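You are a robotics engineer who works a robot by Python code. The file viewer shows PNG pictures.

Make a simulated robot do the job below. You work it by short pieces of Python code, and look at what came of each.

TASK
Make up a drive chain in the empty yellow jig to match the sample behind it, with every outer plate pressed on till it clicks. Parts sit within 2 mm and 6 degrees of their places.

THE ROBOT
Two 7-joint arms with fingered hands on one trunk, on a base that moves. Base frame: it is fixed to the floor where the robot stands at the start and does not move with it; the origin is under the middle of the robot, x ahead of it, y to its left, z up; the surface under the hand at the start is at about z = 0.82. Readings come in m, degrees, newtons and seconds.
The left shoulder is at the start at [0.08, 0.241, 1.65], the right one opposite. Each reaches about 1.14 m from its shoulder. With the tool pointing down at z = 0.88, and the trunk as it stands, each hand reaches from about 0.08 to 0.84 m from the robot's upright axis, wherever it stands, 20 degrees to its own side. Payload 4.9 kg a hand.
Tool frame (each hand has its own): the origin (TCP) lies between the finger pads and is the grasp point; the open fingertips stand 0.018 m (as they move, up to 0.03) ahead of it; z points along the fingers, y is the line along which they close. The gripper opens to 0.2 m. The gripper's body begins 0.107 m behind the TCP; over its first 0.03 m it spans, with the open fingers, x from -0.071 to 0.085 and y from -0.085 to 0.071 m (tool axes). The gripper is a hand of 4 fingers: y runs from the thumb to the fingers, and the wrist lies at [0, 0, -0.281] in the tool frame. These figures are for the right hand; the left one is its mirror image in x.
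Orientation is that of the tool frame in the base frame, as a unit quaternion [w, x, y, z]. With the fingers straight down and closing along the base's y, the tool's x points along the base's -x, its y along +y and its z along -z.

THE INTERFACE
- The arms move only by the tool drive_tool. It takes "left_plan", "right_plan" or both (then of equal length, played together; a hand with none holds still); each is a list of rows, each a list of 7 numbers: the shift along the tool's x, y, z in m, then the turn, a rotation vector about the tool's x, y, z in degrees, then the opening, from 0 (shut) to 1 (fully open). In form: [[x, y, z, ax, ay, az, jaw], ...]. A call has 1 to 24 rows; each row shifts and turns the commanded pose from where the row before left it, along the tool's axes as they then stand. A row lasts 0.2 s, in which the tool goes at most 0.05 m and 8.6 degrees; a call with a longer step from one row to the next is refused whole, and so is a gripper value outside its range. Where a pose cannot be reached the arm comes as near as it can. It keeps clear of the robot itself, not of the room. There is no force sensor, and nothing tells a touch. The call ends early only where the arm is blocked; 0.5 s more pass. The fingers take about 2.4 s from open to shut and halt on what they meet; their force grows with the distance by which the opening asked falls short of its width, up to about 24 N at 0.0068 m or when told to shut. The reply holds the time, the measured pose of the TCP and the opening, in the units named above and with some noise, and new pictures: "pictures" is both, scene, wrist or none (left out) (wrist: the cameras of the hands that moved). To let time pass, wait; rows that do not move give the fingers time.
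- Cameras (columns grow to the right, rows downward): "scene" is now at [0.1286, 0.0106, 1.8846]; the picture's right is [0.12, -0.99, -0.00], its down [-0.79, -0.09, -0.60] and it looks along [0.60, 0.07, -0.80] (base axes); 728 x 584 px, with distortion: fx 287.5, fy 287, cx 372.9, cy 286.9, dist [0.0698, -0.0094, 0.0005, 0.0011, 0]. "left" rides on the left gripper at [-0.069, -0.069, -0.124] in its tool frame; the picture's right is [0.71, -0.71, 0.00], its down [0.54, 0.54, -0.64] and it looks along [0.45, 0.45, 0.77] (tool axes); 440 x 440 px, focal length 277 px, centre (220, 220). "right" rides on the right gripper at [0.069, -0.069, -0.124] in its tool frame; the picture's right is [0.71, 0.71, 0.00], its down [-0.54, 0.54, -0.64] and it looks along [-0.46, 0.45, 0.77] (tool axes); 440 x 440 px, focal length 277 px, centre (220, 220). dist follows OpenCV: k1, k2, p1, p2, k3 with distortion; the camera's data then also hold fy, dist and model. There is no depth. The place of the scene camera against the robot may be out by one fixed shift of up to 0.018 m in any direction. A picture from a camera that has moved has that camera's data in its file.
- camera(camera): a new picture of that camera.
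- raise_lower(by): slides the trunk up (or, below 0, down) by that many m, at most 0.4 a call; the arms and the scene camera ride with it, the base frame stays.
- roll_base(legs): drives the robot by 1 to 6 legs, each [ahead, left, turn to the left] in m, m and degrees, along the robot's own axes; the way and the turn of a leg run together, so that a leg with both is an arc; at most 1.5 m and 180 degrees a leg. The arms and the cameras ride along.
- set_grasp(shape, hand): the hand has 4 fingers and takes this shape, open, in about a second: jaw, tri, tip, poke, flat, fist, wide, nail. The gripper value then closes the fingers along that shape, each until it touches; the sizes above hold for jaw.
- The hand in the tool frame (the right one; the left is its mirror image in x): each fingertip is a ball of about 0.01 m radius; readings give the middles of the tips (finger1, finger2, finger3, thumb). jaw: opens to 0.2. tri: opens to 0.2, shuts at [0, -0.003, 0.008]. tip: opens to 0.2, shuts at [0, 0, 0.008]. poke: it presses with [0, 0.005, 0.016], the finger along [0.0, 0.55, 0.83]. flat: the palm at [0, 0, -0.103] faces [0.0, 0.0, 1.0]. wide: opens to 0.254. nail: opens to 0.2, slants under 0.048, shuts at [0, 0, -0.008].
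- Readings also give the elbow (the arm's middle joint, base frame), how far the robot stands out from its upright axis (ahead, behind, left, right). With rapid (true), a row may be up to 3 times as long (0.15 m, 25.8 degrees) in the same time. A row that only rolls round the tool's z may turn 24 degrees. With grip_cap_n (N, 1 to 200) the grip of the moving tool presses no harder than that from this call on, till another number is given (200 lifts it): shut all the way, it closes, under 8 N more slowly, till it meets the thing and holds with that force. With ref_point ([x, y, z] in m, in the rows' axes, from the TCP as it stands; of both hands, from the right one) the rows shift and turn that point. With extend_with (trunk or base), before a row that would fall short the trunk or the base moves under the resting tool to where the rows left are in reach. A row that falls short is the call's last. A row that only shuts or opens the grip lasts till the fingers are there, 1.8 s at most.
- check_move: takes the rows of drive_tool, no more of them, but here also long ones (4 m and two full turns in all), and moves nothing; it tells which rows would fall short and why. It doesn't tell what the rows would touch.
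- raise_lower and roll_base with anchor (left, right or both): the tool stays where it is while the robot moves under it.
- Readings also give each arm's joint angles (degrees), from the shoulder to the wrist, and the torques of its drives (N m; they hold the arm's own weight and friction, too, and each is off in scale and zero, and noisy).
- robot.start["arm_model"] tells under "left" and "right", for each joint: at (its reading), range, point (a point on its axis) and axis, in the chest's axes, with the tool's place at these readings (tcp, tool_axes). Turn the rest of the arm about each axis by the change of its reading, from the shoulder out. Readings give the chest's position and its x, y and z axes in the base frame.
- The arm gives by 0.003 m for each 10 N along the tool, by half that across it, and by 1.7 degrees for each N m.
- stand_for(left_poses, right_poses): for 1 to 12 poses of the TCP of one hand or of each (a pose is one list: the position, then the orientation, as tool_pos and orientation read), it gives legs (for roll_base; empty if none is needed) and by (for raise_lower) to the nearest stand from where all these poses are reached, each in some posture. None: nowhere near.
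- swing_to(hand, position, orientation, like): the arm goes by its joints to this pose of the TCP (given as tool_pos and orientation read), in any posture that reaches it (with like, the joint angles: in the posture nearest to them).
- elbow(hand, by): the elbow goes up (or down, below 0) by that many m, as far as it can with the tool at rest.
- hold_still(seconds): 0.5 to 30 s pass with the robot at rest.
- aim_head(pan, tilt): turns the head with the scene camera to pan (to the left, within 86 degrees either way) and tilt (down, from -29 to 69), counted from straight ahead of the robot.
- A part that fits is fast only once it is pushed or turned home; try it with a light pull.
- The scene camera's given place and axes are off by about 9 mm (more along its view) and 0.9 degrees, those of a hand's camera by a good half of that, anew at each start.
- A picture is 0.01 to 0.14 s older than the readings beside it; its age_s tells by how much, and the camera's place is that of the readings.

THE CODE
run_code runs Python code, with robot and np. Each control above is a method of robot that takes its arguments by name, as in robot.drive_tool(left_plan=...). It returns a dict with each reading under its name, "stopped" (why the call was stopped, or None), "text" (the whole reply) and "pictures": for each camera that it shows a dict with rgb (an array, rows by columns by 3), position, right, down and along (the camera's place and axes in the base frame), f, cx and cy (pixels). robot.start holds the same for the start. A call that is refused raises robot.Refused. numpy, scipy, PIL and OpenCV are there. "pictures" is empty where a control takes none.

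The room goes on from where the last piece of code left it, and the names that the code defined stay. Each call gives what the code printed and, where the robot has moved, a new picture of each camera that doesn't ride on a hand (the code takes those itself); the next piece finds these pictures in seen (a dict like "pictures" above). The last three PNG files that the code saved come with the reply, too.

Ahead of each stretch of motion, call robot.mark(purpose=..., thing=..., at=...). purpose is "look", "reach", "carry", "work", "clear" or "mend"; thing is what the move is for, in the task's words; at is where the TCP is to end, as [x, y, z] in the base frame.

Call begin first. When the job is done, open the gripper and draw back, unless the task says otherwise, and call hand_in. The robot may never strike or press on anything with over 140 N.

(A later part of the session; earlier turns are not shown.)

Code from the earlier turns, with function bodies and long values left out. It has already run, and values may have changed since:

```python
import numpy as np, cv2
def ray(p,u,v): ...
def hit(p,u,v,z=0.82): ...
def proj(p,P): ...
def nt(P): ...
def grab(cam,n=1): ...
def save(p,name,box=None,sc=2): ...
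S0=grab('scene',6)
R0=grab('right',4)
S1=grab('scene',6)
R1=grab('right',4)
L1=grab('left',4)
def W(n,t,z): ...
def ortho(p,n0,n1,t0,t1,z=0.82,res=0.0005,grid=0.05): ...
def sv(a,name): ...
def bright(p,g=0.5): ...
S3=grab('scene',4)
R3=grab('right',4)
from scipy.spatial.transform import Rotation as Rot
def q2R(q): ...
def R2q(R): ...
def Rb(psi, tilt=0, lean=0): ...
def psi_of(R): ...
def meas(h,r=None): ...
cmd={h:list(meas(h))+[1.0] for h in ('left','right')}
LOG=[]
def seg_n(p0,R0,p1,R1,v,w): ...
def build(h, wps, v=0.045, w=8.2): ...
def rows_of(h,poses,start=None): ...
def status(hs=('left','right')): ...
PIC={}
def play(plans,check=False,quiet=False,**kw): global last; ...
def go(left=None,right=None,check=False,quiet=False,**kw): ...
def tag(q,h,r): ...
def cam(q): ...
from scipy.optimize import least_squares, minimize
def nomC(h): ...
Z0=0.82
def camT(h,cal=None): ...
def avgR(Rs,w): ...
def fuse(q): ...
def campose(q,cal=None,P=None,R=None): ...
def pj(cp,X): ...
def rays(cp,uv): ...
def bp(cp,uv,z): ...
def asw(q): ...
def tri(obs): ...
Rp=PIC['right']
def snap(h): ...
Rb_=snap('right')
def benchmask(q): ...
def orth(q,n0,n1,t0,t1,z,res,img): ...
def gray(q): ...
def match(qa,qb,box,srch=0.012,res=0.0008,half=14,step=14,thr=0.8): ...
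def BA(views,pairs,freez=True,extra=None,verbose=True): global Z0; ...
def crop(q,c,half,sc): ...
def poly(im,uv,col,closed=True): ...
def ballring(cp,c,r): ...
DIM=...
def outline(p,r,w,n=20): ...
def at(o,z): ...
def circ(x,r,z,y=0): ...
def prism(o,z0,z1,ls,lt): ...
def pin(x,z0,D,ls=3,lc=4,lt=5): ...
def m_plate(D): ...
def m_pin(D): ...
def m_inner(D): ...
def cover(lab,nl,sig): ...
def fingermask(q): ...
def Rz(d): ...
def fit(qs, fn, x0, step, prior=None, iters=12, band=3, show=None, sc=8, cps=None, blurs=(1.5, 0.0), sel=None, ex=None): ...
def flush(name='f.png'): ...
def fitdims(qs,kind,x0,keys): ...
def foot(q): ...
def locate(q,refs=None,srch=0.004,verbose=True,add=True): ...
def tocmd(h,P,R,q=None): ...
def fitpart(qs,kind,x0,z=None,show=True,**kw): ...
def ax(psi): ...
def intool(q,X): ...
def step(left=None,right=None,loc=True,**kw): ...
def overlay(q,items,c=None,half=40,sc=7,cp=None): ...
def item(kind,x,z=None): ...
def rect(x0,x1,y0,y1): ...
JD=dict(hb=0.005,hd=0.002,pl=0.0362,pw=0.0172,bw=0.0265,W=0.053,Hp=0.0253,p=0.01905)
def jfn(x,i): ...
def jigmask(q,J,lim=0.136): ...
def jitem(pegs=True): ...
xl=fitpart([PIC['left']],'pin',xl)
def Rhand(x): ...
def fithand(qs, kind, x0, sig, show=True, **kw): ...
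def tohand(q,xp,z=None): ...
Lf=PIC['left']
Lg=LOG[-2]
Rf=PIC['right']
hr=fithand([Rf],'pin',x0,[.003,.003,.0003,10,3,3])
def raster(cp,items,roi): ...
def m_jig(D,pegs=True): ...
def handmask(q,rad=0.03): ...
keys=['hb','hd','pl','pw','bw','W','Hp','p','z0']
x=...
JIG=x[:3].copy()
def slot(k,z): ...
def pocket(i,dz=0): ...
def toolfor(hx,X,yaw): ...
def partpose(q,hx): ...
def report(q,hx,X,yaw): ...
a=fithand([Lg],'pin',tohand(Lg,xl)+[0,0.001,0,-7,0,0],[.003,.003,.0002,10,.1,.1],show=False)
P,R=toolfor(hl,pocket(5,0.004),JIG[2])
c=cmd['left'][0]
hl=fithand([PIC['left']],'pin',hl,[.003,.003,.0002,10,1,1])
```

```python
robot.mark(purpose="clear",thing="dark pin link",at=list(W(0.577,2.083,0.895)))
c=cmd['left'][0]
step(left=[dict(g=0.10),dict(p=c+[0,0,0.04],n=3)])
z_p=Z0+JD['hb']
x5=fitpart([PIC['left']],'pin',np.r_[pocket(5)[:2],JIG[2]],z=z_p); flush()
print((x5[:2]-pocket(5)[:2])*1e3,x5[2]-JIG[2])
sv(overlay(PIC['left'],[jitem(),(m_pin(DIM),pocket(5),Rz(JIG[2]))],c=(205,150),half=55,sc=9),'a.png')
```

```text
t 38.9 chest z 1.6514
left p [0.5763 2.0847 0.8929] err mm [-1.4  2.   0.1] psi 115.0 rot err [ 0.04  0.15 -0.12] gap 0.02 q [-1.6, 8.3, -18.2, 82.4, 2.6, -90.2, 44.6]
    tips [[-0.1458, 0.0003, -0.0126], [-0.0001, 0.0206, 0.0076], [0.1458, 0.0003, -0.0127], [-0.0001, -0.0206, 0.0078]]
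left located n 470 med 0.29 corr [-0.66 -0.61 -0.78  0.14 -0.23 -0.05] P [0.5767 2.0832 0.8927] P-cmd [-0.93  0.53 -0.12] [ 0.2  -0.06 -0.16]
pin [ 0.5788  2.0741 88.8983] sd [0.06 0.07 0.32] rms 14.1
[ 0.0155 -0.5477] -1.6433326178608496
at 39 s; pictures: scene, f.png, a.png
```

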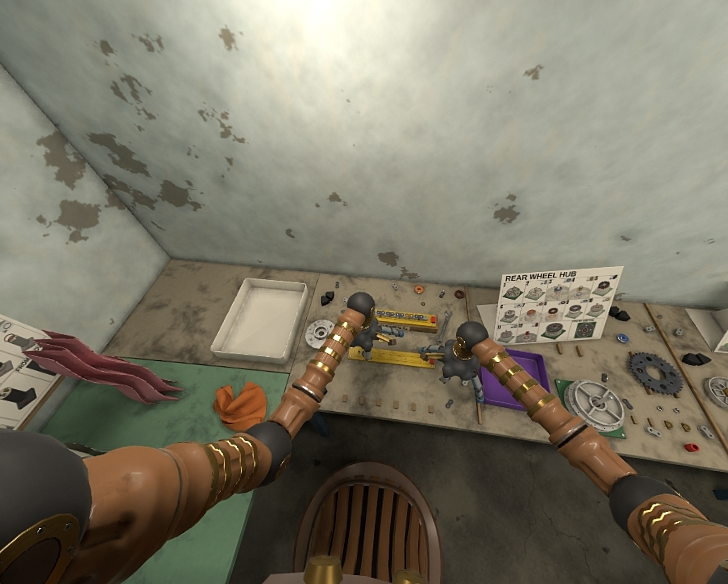

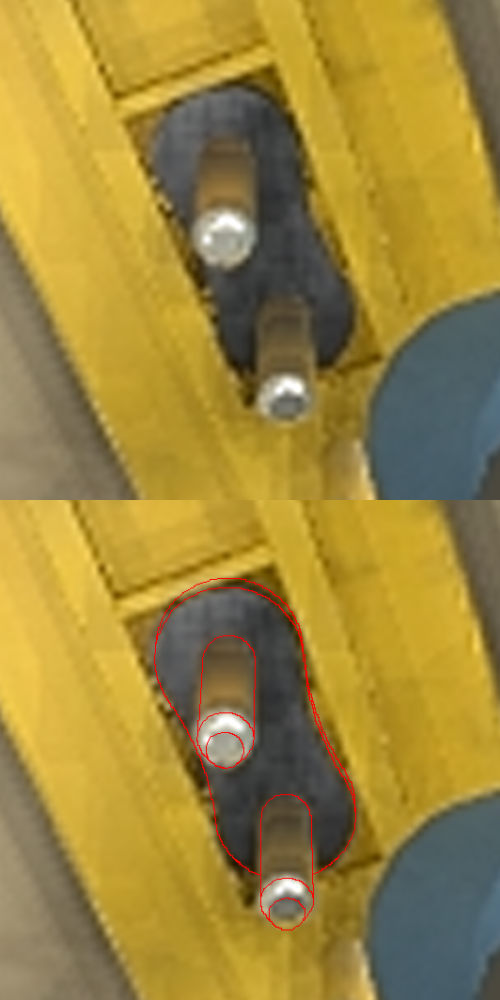

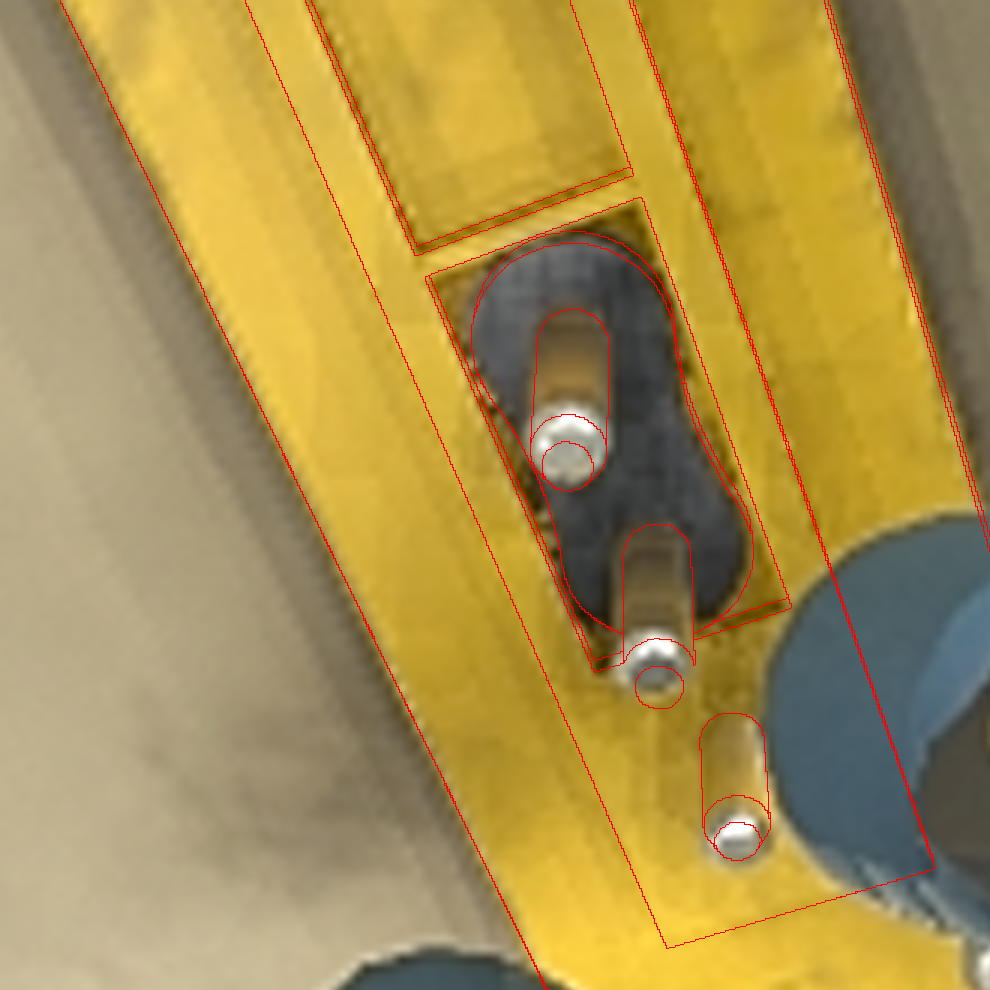

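```python
DIM['H']=0.0229
OFF={'left':np.array([-0.65,0.55,-0.2,0.1,0.1,-0.1]),'right':np.array([-2.3,0.7,0.7,0.25,0.1,-0.2])}
def upd(h,w=0.5):
    q=PIC[h]; o=np.r_[(q['P']-q['cp'])*1e3,np.degrees(Rot.from_matrix(q['R']@q['cR'].T).as_rotvec())]; OFF[h]=(1-w)*OFF[h]+w*o
def tocmd(h,P,R,**kw):
    return dict(p=np.array(P,float)-OFF[h][:3]*1e-3,R=Rot.from_rotvec(-np.radians(OFF[h][3:])).as_matrix()@R,**kw)
hr=fithand([Rf],'pin',hr,[.003,.003,.0002,10,.6,.6],show=False)
P,R=toolfor(hr,pocket(1,0.006),JIG[2]); print(P,psi_of(R))
robot.mark(purpose="carry",thing="gold pin link",at=list(W(*(P-[0,0,0.006]))))
step(left=[dict(p=[0.58,2.13,0.93]),dict(p=[0.60,2.27,0.95],g=0.16)],right=[dict(n=1),tocmd('right',P+[0,0,0.03],R,n=5),tocmd('right',P,R,n=3)])
upd('right')
hr=fithand([PIC['right']],'pin',hr,[.003,.003,.0002,10,.6,.6]); flush()
report(PIC['right'],hr,pocket(1),JIG[2])
sv(overlay(PIC['right'],[jitem(),(m_pin(DIM),pocket(1),Rz(JIG[2]))],c=(235,165),half=70,sc=7),'a.png')
```

```text
in hand [ 8.47 -2.25 24.36] [15.1 -0.4 -1.7] sd [0.13 0.13 0.19 0.46 0.35 0.34] rms 8.4
[0.5803 1.9134 0.8587] 75.48116585846176
t 41.9 chest z 1.6511
left p [0.5997 2.2711 0.95  ] err mm [-0.3  1.1  0. ] psi 115.0 rot err [ 0.04  0.15 -0.12] gap 0.0317 q [11.4, 7.8, -8.8, 90.8, 1.2, -98.4, 22.4]
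    tips [[-0.1458, 0.0003, -0.0126], [0.0, 0.0259, 0.0078], [0.1458, 0.0003, -0.0127], [-0.0004, -0.0261, 0.0075]]
right p [0.5808 1.9123 0.8594] err mm [-1.8 -0.5  1.4] psi 75.3 rot err [ 0.09  0.06 -0.39] gap 0.002 q [38.5, 33.4, -95.0, 76.6, 33.9, -76.2, 63.1]
    tips [[0.1161, -0.0001, 0.0068], [0.0003, 0.0105, 0.0075], [-0.1154, 0.0005, 0.0081], [-0.0003, -0.0098, 0.0075]]
left located n 93 med 0.22 corr [-0.79  0.18  0.92 -0.01 -0.08  0.23] P [0.5991 2.2708 0.9512] P-cmd [-0.87  0.78  1.25] [0.03 0.13 0.12]
right located n 121 med 0.24 corr [ 0.38  0.94 -0.36  0.05 -0.04  0.03] P [0.5808 1.9136 0.8589] P-cmd [-1.83  0.81  0.88] [ 0.04  0.01 -0.36]
in hand [ 8.08 -1.65 24.36] [15.2 -1.  -2. ] sd [0.2  0.2  0.19 0.52 0.46 0.47] rms 9.6
part-target mm [ 1.01 -0.51  6.15] yaw err -0.05
at 42 s; pictures: scene, f.png, a.png
```

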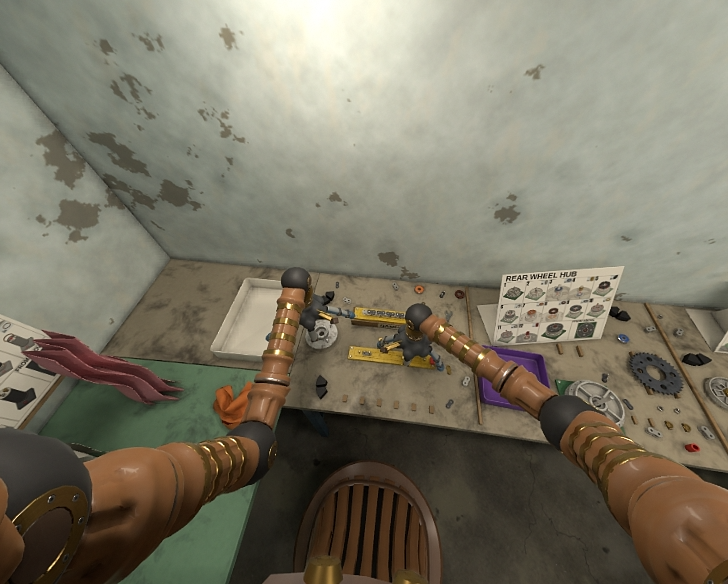

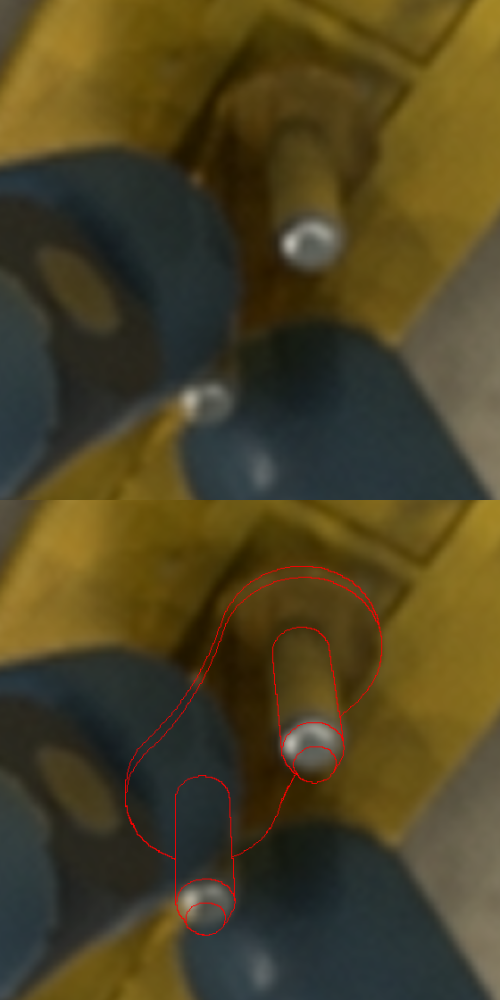

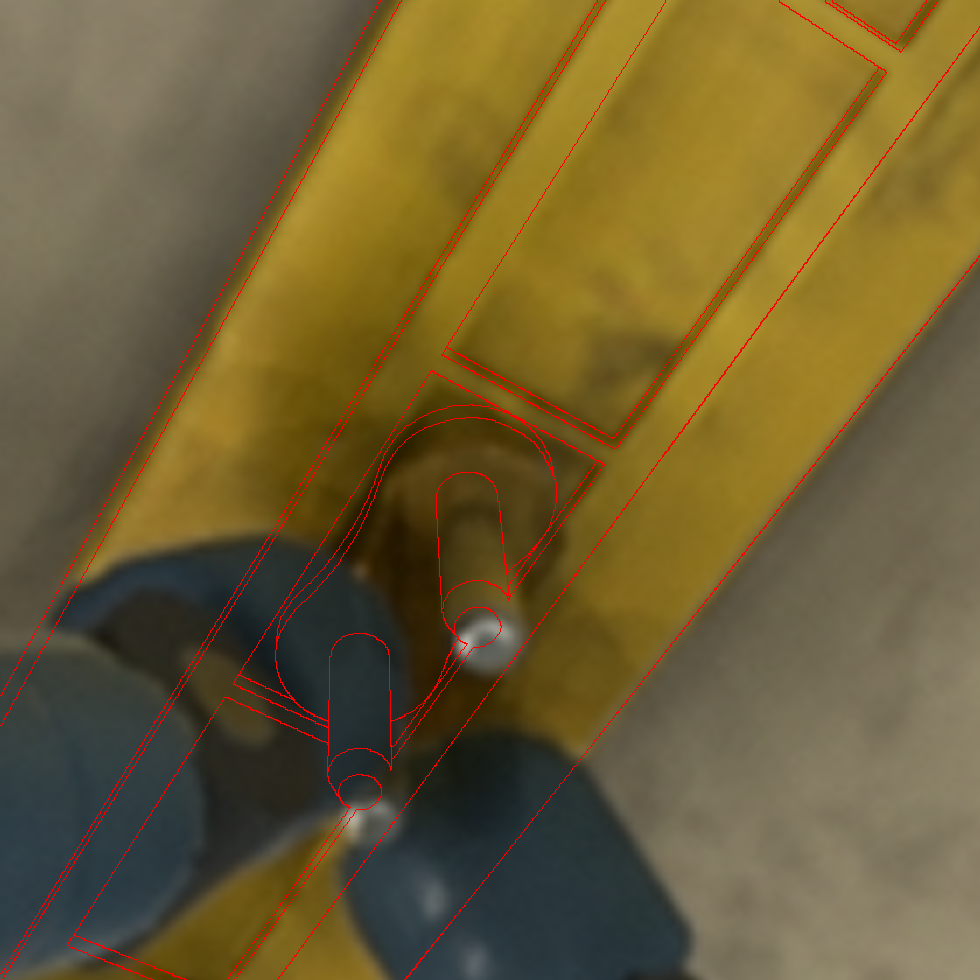

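```python
c=cmd['right'][0]
step(right=[dict(p=c+[-0.0007,0.0002,-0.002]),dict(p=c+[-0.0007,0.0002,-0.0066],n=3)])
hr=fithand([PIC['right']],'pin',hr,[.003,.003,.0002,10,1,1]); flush()
report(PIC['right'],hr,pocket(1),JIG[2])
sv(overlay(PIC['right'],[jitem(),(m_pin(DIM),pocket(1),Rz(JIG[2]))],c=(230,185),half=55,sc=9),'a.png')
```

```text
t 43.0 chest z 1.6511
right p [0.5805 1.9119 0.8522] err mm [-1.4 -1.1  0.8] psi 75.3 rot err [ 0.09  0.06 -0.39] gap 0.0011 q [38.1, 33.1, -94.8, 75.5, 33.8, -75.4, 62.8]
    tips [[0.1161, -0.0001, 0.0068], [-0.0009, 0.0109, 0.0082], [-0.1154, 0.0005, 0.0081], [-0.0003, -0.0098, 0.0075]]
right located n 260 med 0.26 corr [ 0.41  0.61 -0.22  0.12 -0.01  0.04] P [0.5802 1.9132 0.8524] P-cmd [-1.74  0.28  1.01] [ 0.11  0.04 -0.34]
in hand [ 7.56 -0.66 24.3 ] [13.9 -2.2 -1.8] sd [0.25 0.24 0.19 0.51 0.63 0.62] rms 8.8
part-target mm [ 1.21 -1.57 -0.25] yaw err -1.31
at 43 s; pictures: scene, f.png, a.png
```

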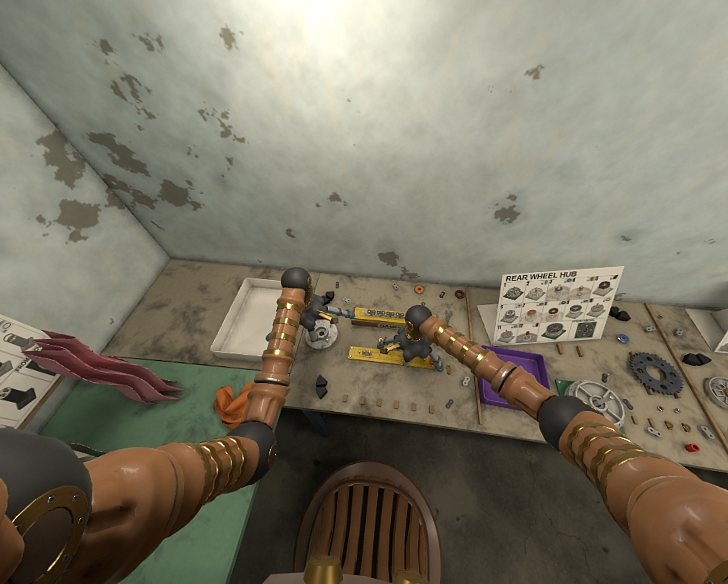

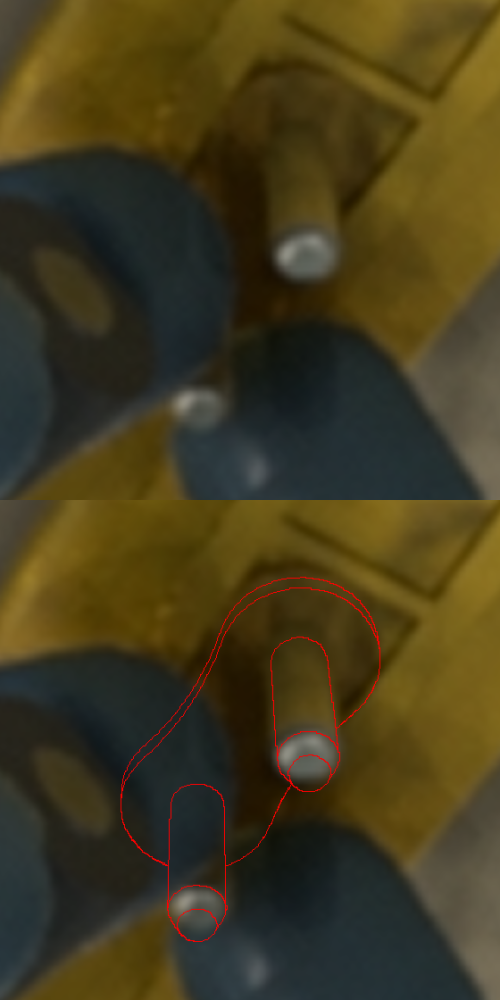

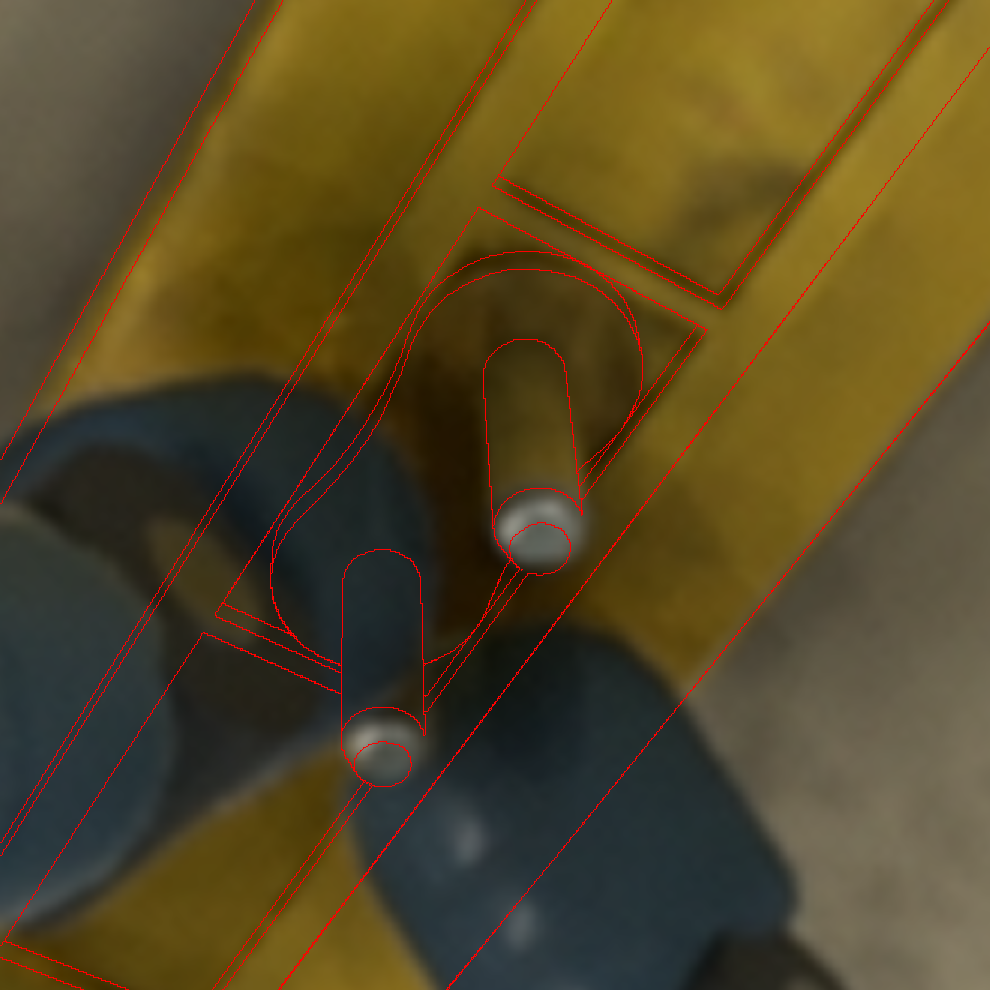

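```python
robot.mark(purpose="clear",thing="gold pin link",at=list(W(0.58,1.913,0.895)))
c=cmd['right'][0]
step(right=[dict(g=0.10),dict(p=c+[0,0,0.04],n=3)]); upd('right')
x1=fitpart([PIC['right']],'pin',np.r_[pocket(1)[:2],JIG[2]],z=z_p); flush()
print((x1[:2]-pocket(1)[:2])*1e3,x1[2]-JIG[2])
sv(overlay(PIC['right'],[jitem(),(m_pin(DIM),pocket(1),Rz(JIG[2]))],c=(230,150),half=55,sc=9),'a.png')
save(PIC['left'],'b.png',sc=2.4)
```

```text
t 45.1 chest z 1.6512
right p [0.5811 1.9121 0.8943] err mm [-0.8 -0.9  2.9] psi 75.3 rot err [ 0.03 -0.03 -0.39] gap 0.0192 q [40.9, 34.5, -95.8, 82.3, 34.4, -80.4, 64.4]
    tips [[0.1438, 0.0, -0.0119], [0.0, 0.0199, 0.0084], [-0.1464, 0.0001, -0.0132], [0.0006, -0.0188, 0.0081]]
right located n 511 med 0.20 corr [-0.11 -0.06 -0.8   0.1  -0.04 -0.  ] P [0.5804 1.9128 0.893 ] P-cmd [-1.45 -0.12  1.61] [ 0.04 -0.08 -0.37]
pin [ 0.5806  1.9224 91.2436] sd [0.07 0.07 0.37] rms 9.3
[0.3375 0.1374] 0.7018966497853114
at 45 s; pictures: scene, f.png, a.png, b.png
```

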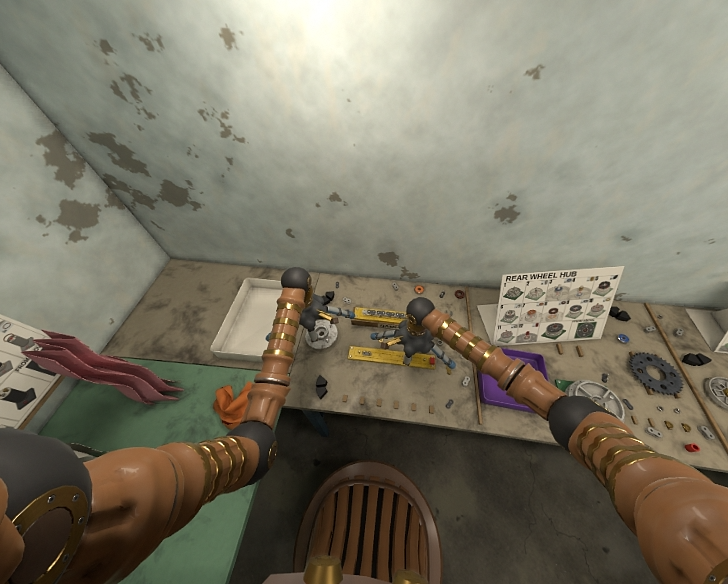

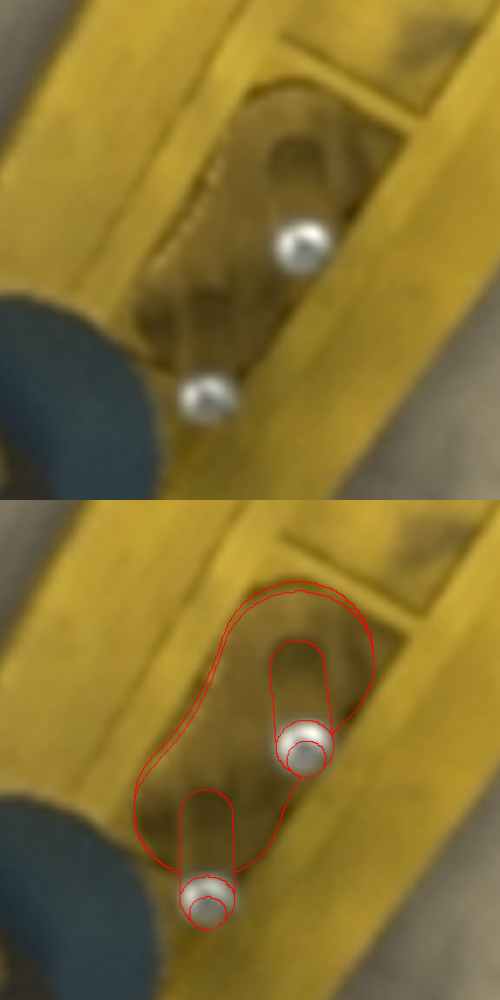

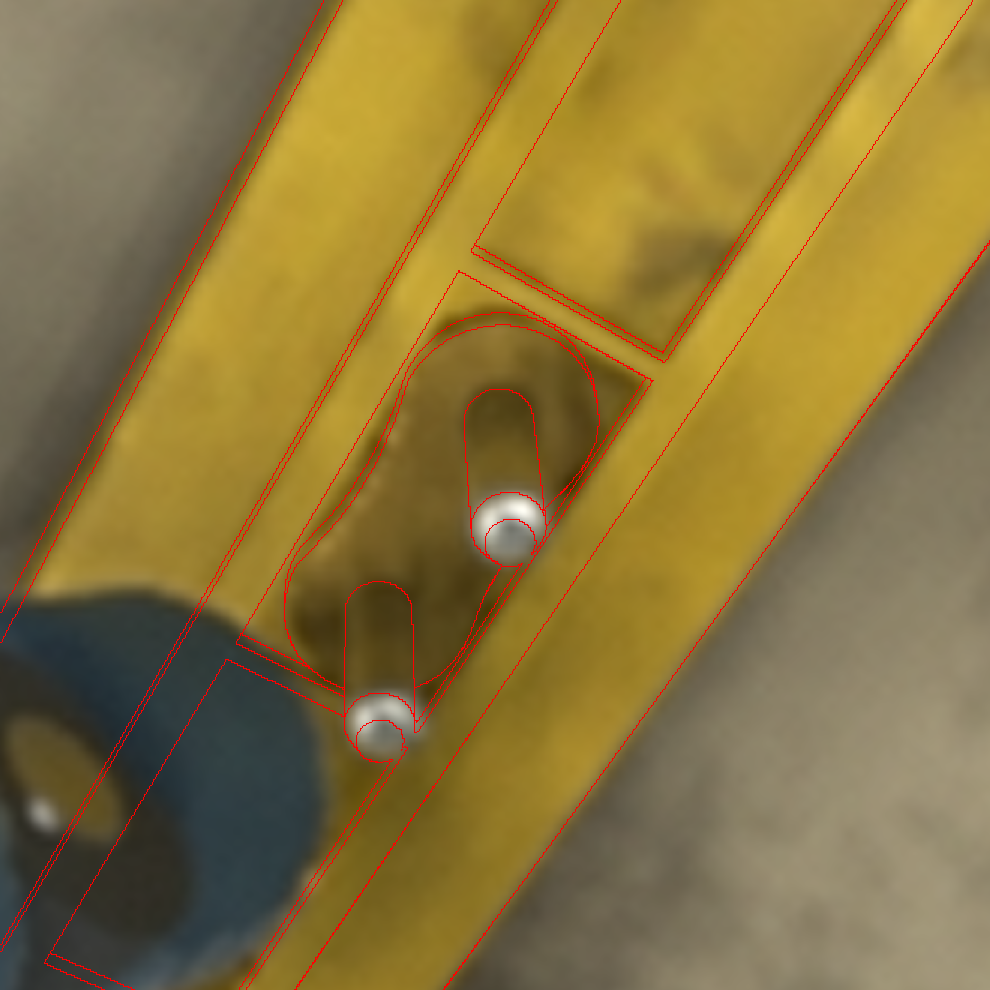

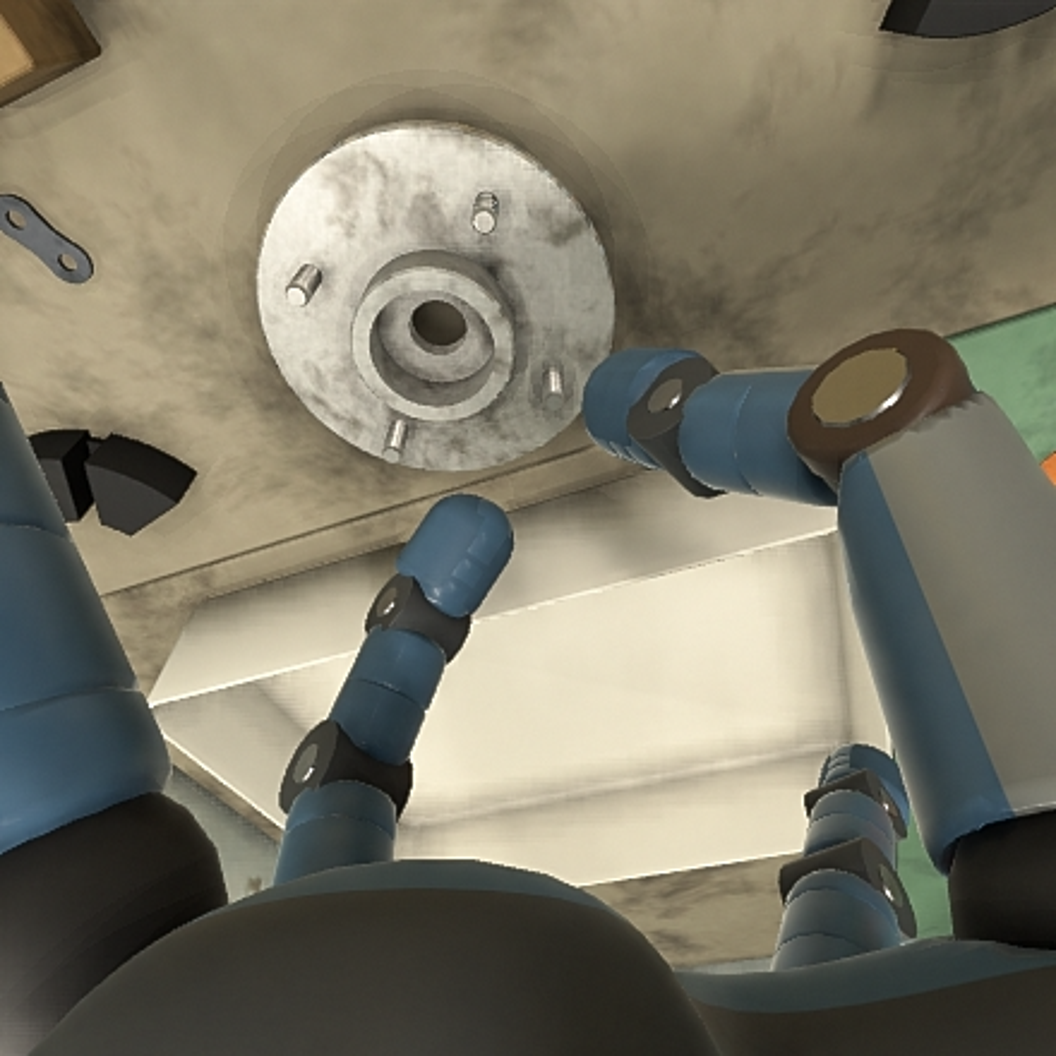

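```python
def onplane(h,uv,axis,val):
    cp=camT(h); d=rays(cp,uv); return cp[0]+d*(val-cp[0][axis])/d[axis]
print('tip closed thumb',onplane('left',np.array([598,448])/2.4,0,-0.012),onplane('left',np.array([752,457])/2.4,0,-0.013))
print('tip closed f2',onplane('left',np.array([425,575])/2.4,0,-0.012),onplane('left',np.array([340,740])/2.4,0,-0.013))
print('side crept',onplane('left',np.array([57,92])/2.4,1,-0.012),onplane('left',np.array([73,293])/2.4,1,-0.013))
print('tip 32 thumb',onplane('left',np.array([666,397])/2.4,0,-0.012),onplane('left',np.array([860,386])/2.4,0,-0.013))
print('nail 27 thumb',onplane('left',np.array([738,377])/2.5,0,-0.012),onplane('left',np.array([968,366])/2.5,0,-0.013))
print('side parked',onplane('left',np.array([925,855])/2.5,1,-0.012),onplane('left',np.array([935,945])/2.5,1,-0.013))
sv(ortho(asw(R3),0.68,0.99,1.72,2.40,z=Z0,res=0.00045,grid=0.02),'a.png')
S4=grab('scene')
sv(ortho(S4,0.68,0.99,1.62,2.40,z=Z0,res=0.0005,grid=0.02),'b.png')
```

```text
tip closed thumb [-0.012  -0.0253 -0.0205] [-0.013  -0.0501 -0.0501]
tip closed f2 [-0.012   0.0252 -0.0177] [-0.013   0.0441 -0.0512]
side crept [-0.1037 -0.012  -0.0219] [-0.0844 -0.013  -0.0566]
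tip 32 thumb [-0.012  -0.0408 -0.0211] [-0.013  -0.0653 -0.0505]
nail 27 thumb [-0.012  -0.0498 -0.0205] [-0.013  -0.0731 -0.0523]
side parked [ 0.114  -0.012  -0.0428] [ 0.0923 -0.013  -0.0691]
at 45 s; pictures: a.png, b.png
```

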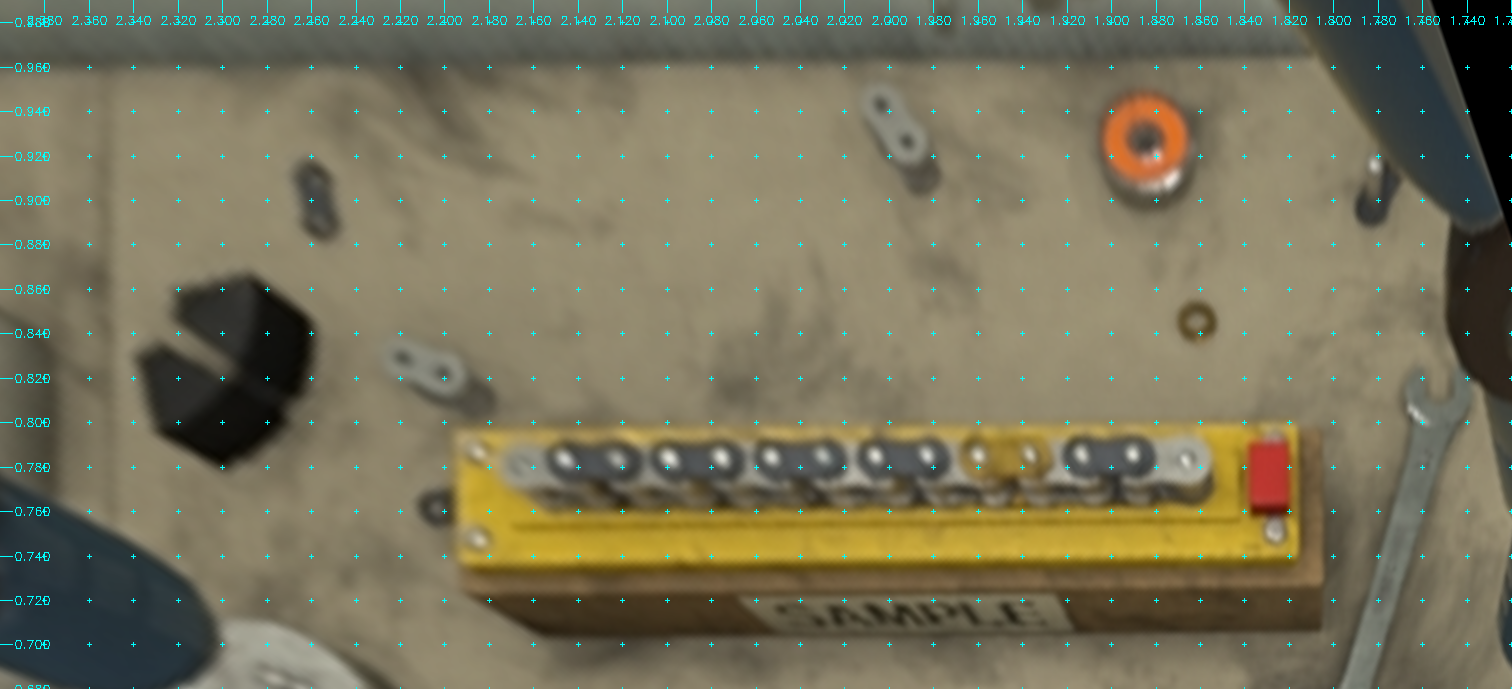

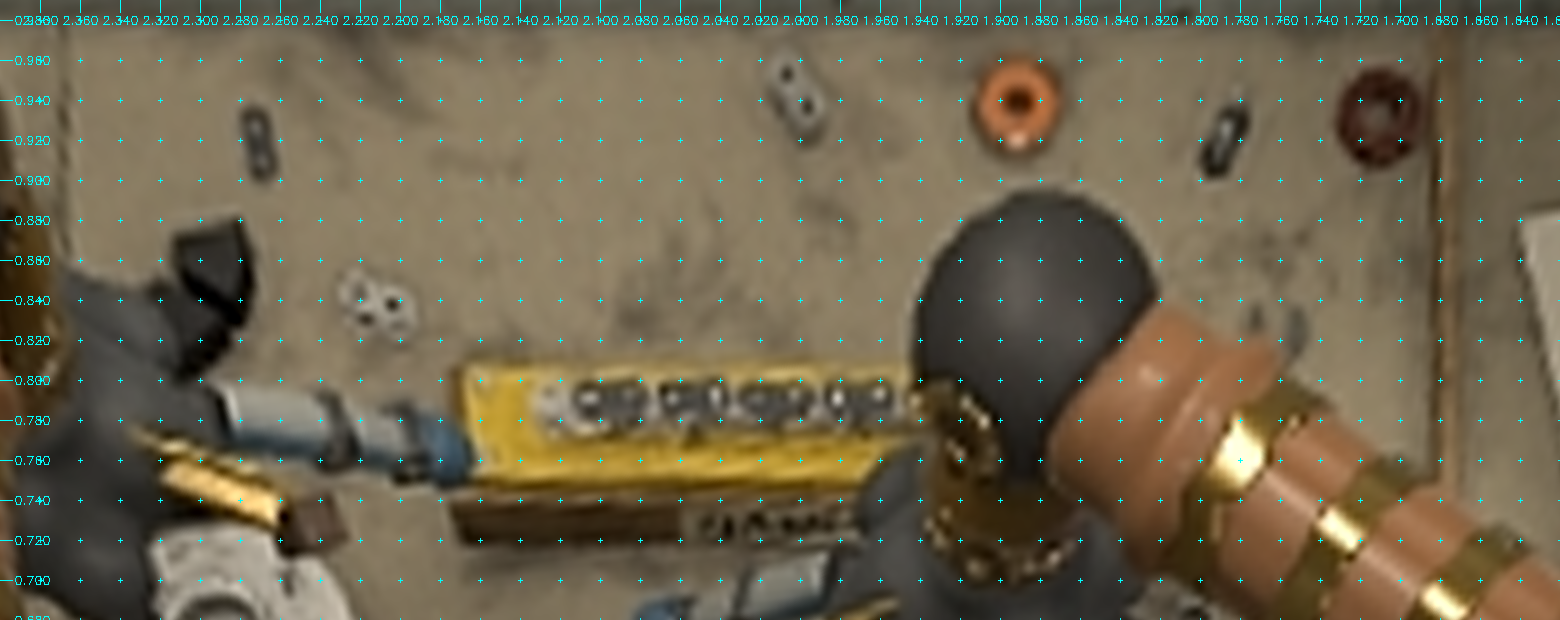

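```python
def T_(*obs): return tri([(q,np.array(uv)/s-0.5) for q,uv,s in obs])
print('tray rim far-left',T_((Rp,(641,735),2.5),(Rb_,(897,772),2.5),(Rf,(733,699),2.2)))
print('tray rim near-left',T_((Rp,(268,572),2.5),(Rb_,(398,727),2.5),(Rf,(282,655),2.2)))
print('tray rim far-right',T_((Rp,(432,890),2.5),(R1,(722,672),2.5)))
print('divider end',T_((Rb_,(228,620),2.5),(L1,(388,322),2.5)))
print('sample blk corner',T_((Rp,(935,517),2.5),(R3,(224,235),2)))
# wall: match wall texture between R3 and Rp/others
sv(np.hstack([cv2.resize(bright(q,0.7)['rgb'],None,fx=1.75,fy=1.75,interpolation=cv2.INTER_CUBIC) for q in (R3,PIC['right'])]),'a.png')
# scene camera: refine against hand-camera map
print([ (q['id'],q['h']) for q in LOG])
```

```text
tray rim far-left [0.6485 1.652  0.8699]
tray rim near-left [0.4576 1.654  0.8666]
tray rim far-right [0.6377 1.4181 0.8483]
divider end [0.3884 1.6666 0.832 ]
sample blk corner [0.7061 1.8071 0.821 ]
[(0, 'right'), (1, 'left'), (2, 'right'), (3, 'left'), (4, 'right'), (5, 'left'), (6, 'right'), (7, 'left'), (8, 'left'), (9, 'right'), (10, 'right'), (11, 'left'), (12, 'left'), (13, 'right'), (14, 'left'), (15, 'left'), (16, 'left'), (17, 'left'), (18, 'left'), (19, 'left'), (20, 'right'), (21, 'left'), (22, 'right'), (23, 'right')]
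at 45 s; pictures: a.png
```

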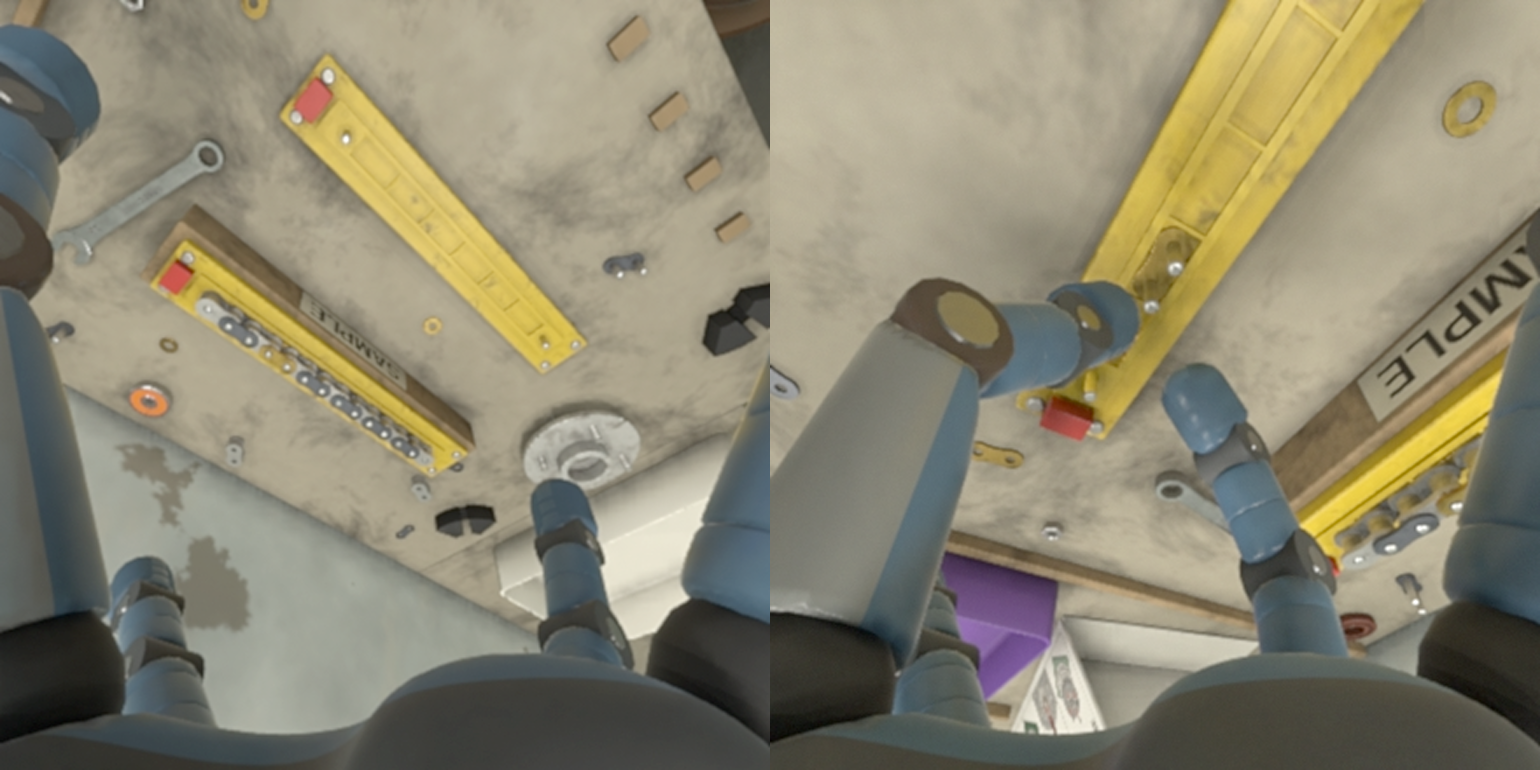

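```python
fuse(R0); fuse(R1)
# scene camera correction from shared landmarks (ortho positions read off earlier pictures)
def sc_fix(p,x):
    q=dict(p); C=np.stack([p['right'],p['down'],p['along']],1); C2=C@Rot.from_rotvec(x[3:]).as_matrix()
    q['position']=np.array(p['position'])+C@x[:3]; q['right'],q['down'],q['along']=C2.T; return q
def ncc_pts(S,q,box,srch=0.022,res=0.0015,half=22,stp=20,x=np.zeros(6)):
    n0,n1,t0,t1=box
    a=ortho(asw(q),n0,n1,t0,t1,Z0,res,0); b=ortho(sc_fix(S,x),n0,n1,t0,t1,Z0,res,0)
    qm=dict(q); qm['rgb']=np.repeat(benchmask(q)[...,None]*255,3,2).astype(np.uint8); m=ortho(asw(qm),n0,n1,t0,t1,Z0,res,0)[...,0]>128
    ga,gb=[cv2.GaussianBlur(i.astype(np.float32).mean(2),(0,0),s_) for i,s_ in ((a,1.6),(b,0.6))]; s=int(srch/res); out=[]
    for j in range(half+s,ga.shape[0]-half-s,stp):
        for i in range(half+s,ga.shape[1]-half-s,stp):
            if m[j-half:j+half+1,i-half:i+half+1].mean()<0.9: continue
            c=cv2.matchTemplate(gb[j-half-s:j+half+s+1,i-half-s:i+half+s+1],ga[j-half:j+half+1,i-half:i+half+1],cv2.TM_CCOEFF_NORMED)
            y,x_=np.unravel_index(c.argmax(),c.shape)
            if c[y,x_]<0.8 or min(x_,y)==0 or max(x_,y)==2*s: continue
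            out.append((S,W(n1-j*res,t1-i*res,Z0),proj(sc_fix(S,x),W(n1-(j+y-s)*res,t1-(i+x_-s)*res,Z0))[0]))
    return out
XS=np.zeros(6)
for it in range(2):
    obs=ncc_pts(S3,R3,(0.35,1.0,1.68,2.38),x=XS)+ncc_pts(S1,R3,(0.35,1.0,1.68,2.38),x=XS)+ncc_pts(S0,R1,(0.35,1.0,0.9,1.5),x=XS)+ncc_pts(S4,R1,(0.35,1.0,0.9,1.5),x=XS)+ncc_pts(S1,R0,(0.35,0.85,0.2,0.8),x=XS)+ncc_pts(S3,Rp,(0.35,1.0,1.68,2.0),x=XS)
    f=lambda x:np.r_[np.concatenate([proj(sc_fix(S,x),X)[0]-uv for S,X,uv in obs]),x/([.01]*3+[.015]*3)]
    s=least_squares(f,XS,loss='soft_l1',f_scale=0.5,x_scale=1e-2); XS=s.x; print(len(obs),XS,np.median(abs(s.fun)))
sv(ortho(asw(R1),0.36,0.99,0.88,1.66,Z0,res=0.0006,grid=0.05),'a.png')
sv(np.vstack([ortho(sc_fix(S0,XS),0.36,0.99,0.3,1.3,Z0,res=0.0008),ortho(sc_fix(S1,XS),0.36,0.99,0.3,1.3,Z0,res=0.0008)]),'b.png')
sv(ortho(asw(R0),0.36,0.9,0.3,1.08,Z0,res=0.0006,grid=0.05),'c.png')
```

```text
97 [ 0.0136  0.0033  0.0032 -0.0086 -0.0033 -0.0067] 0.2450739745562771
216 [ 0.0095  0.0016  0.0064 -0.0108 -0.0001 -0.0081] 0.27132602654339166
at 45 s; pictures: a.png, b.png, c.png
```

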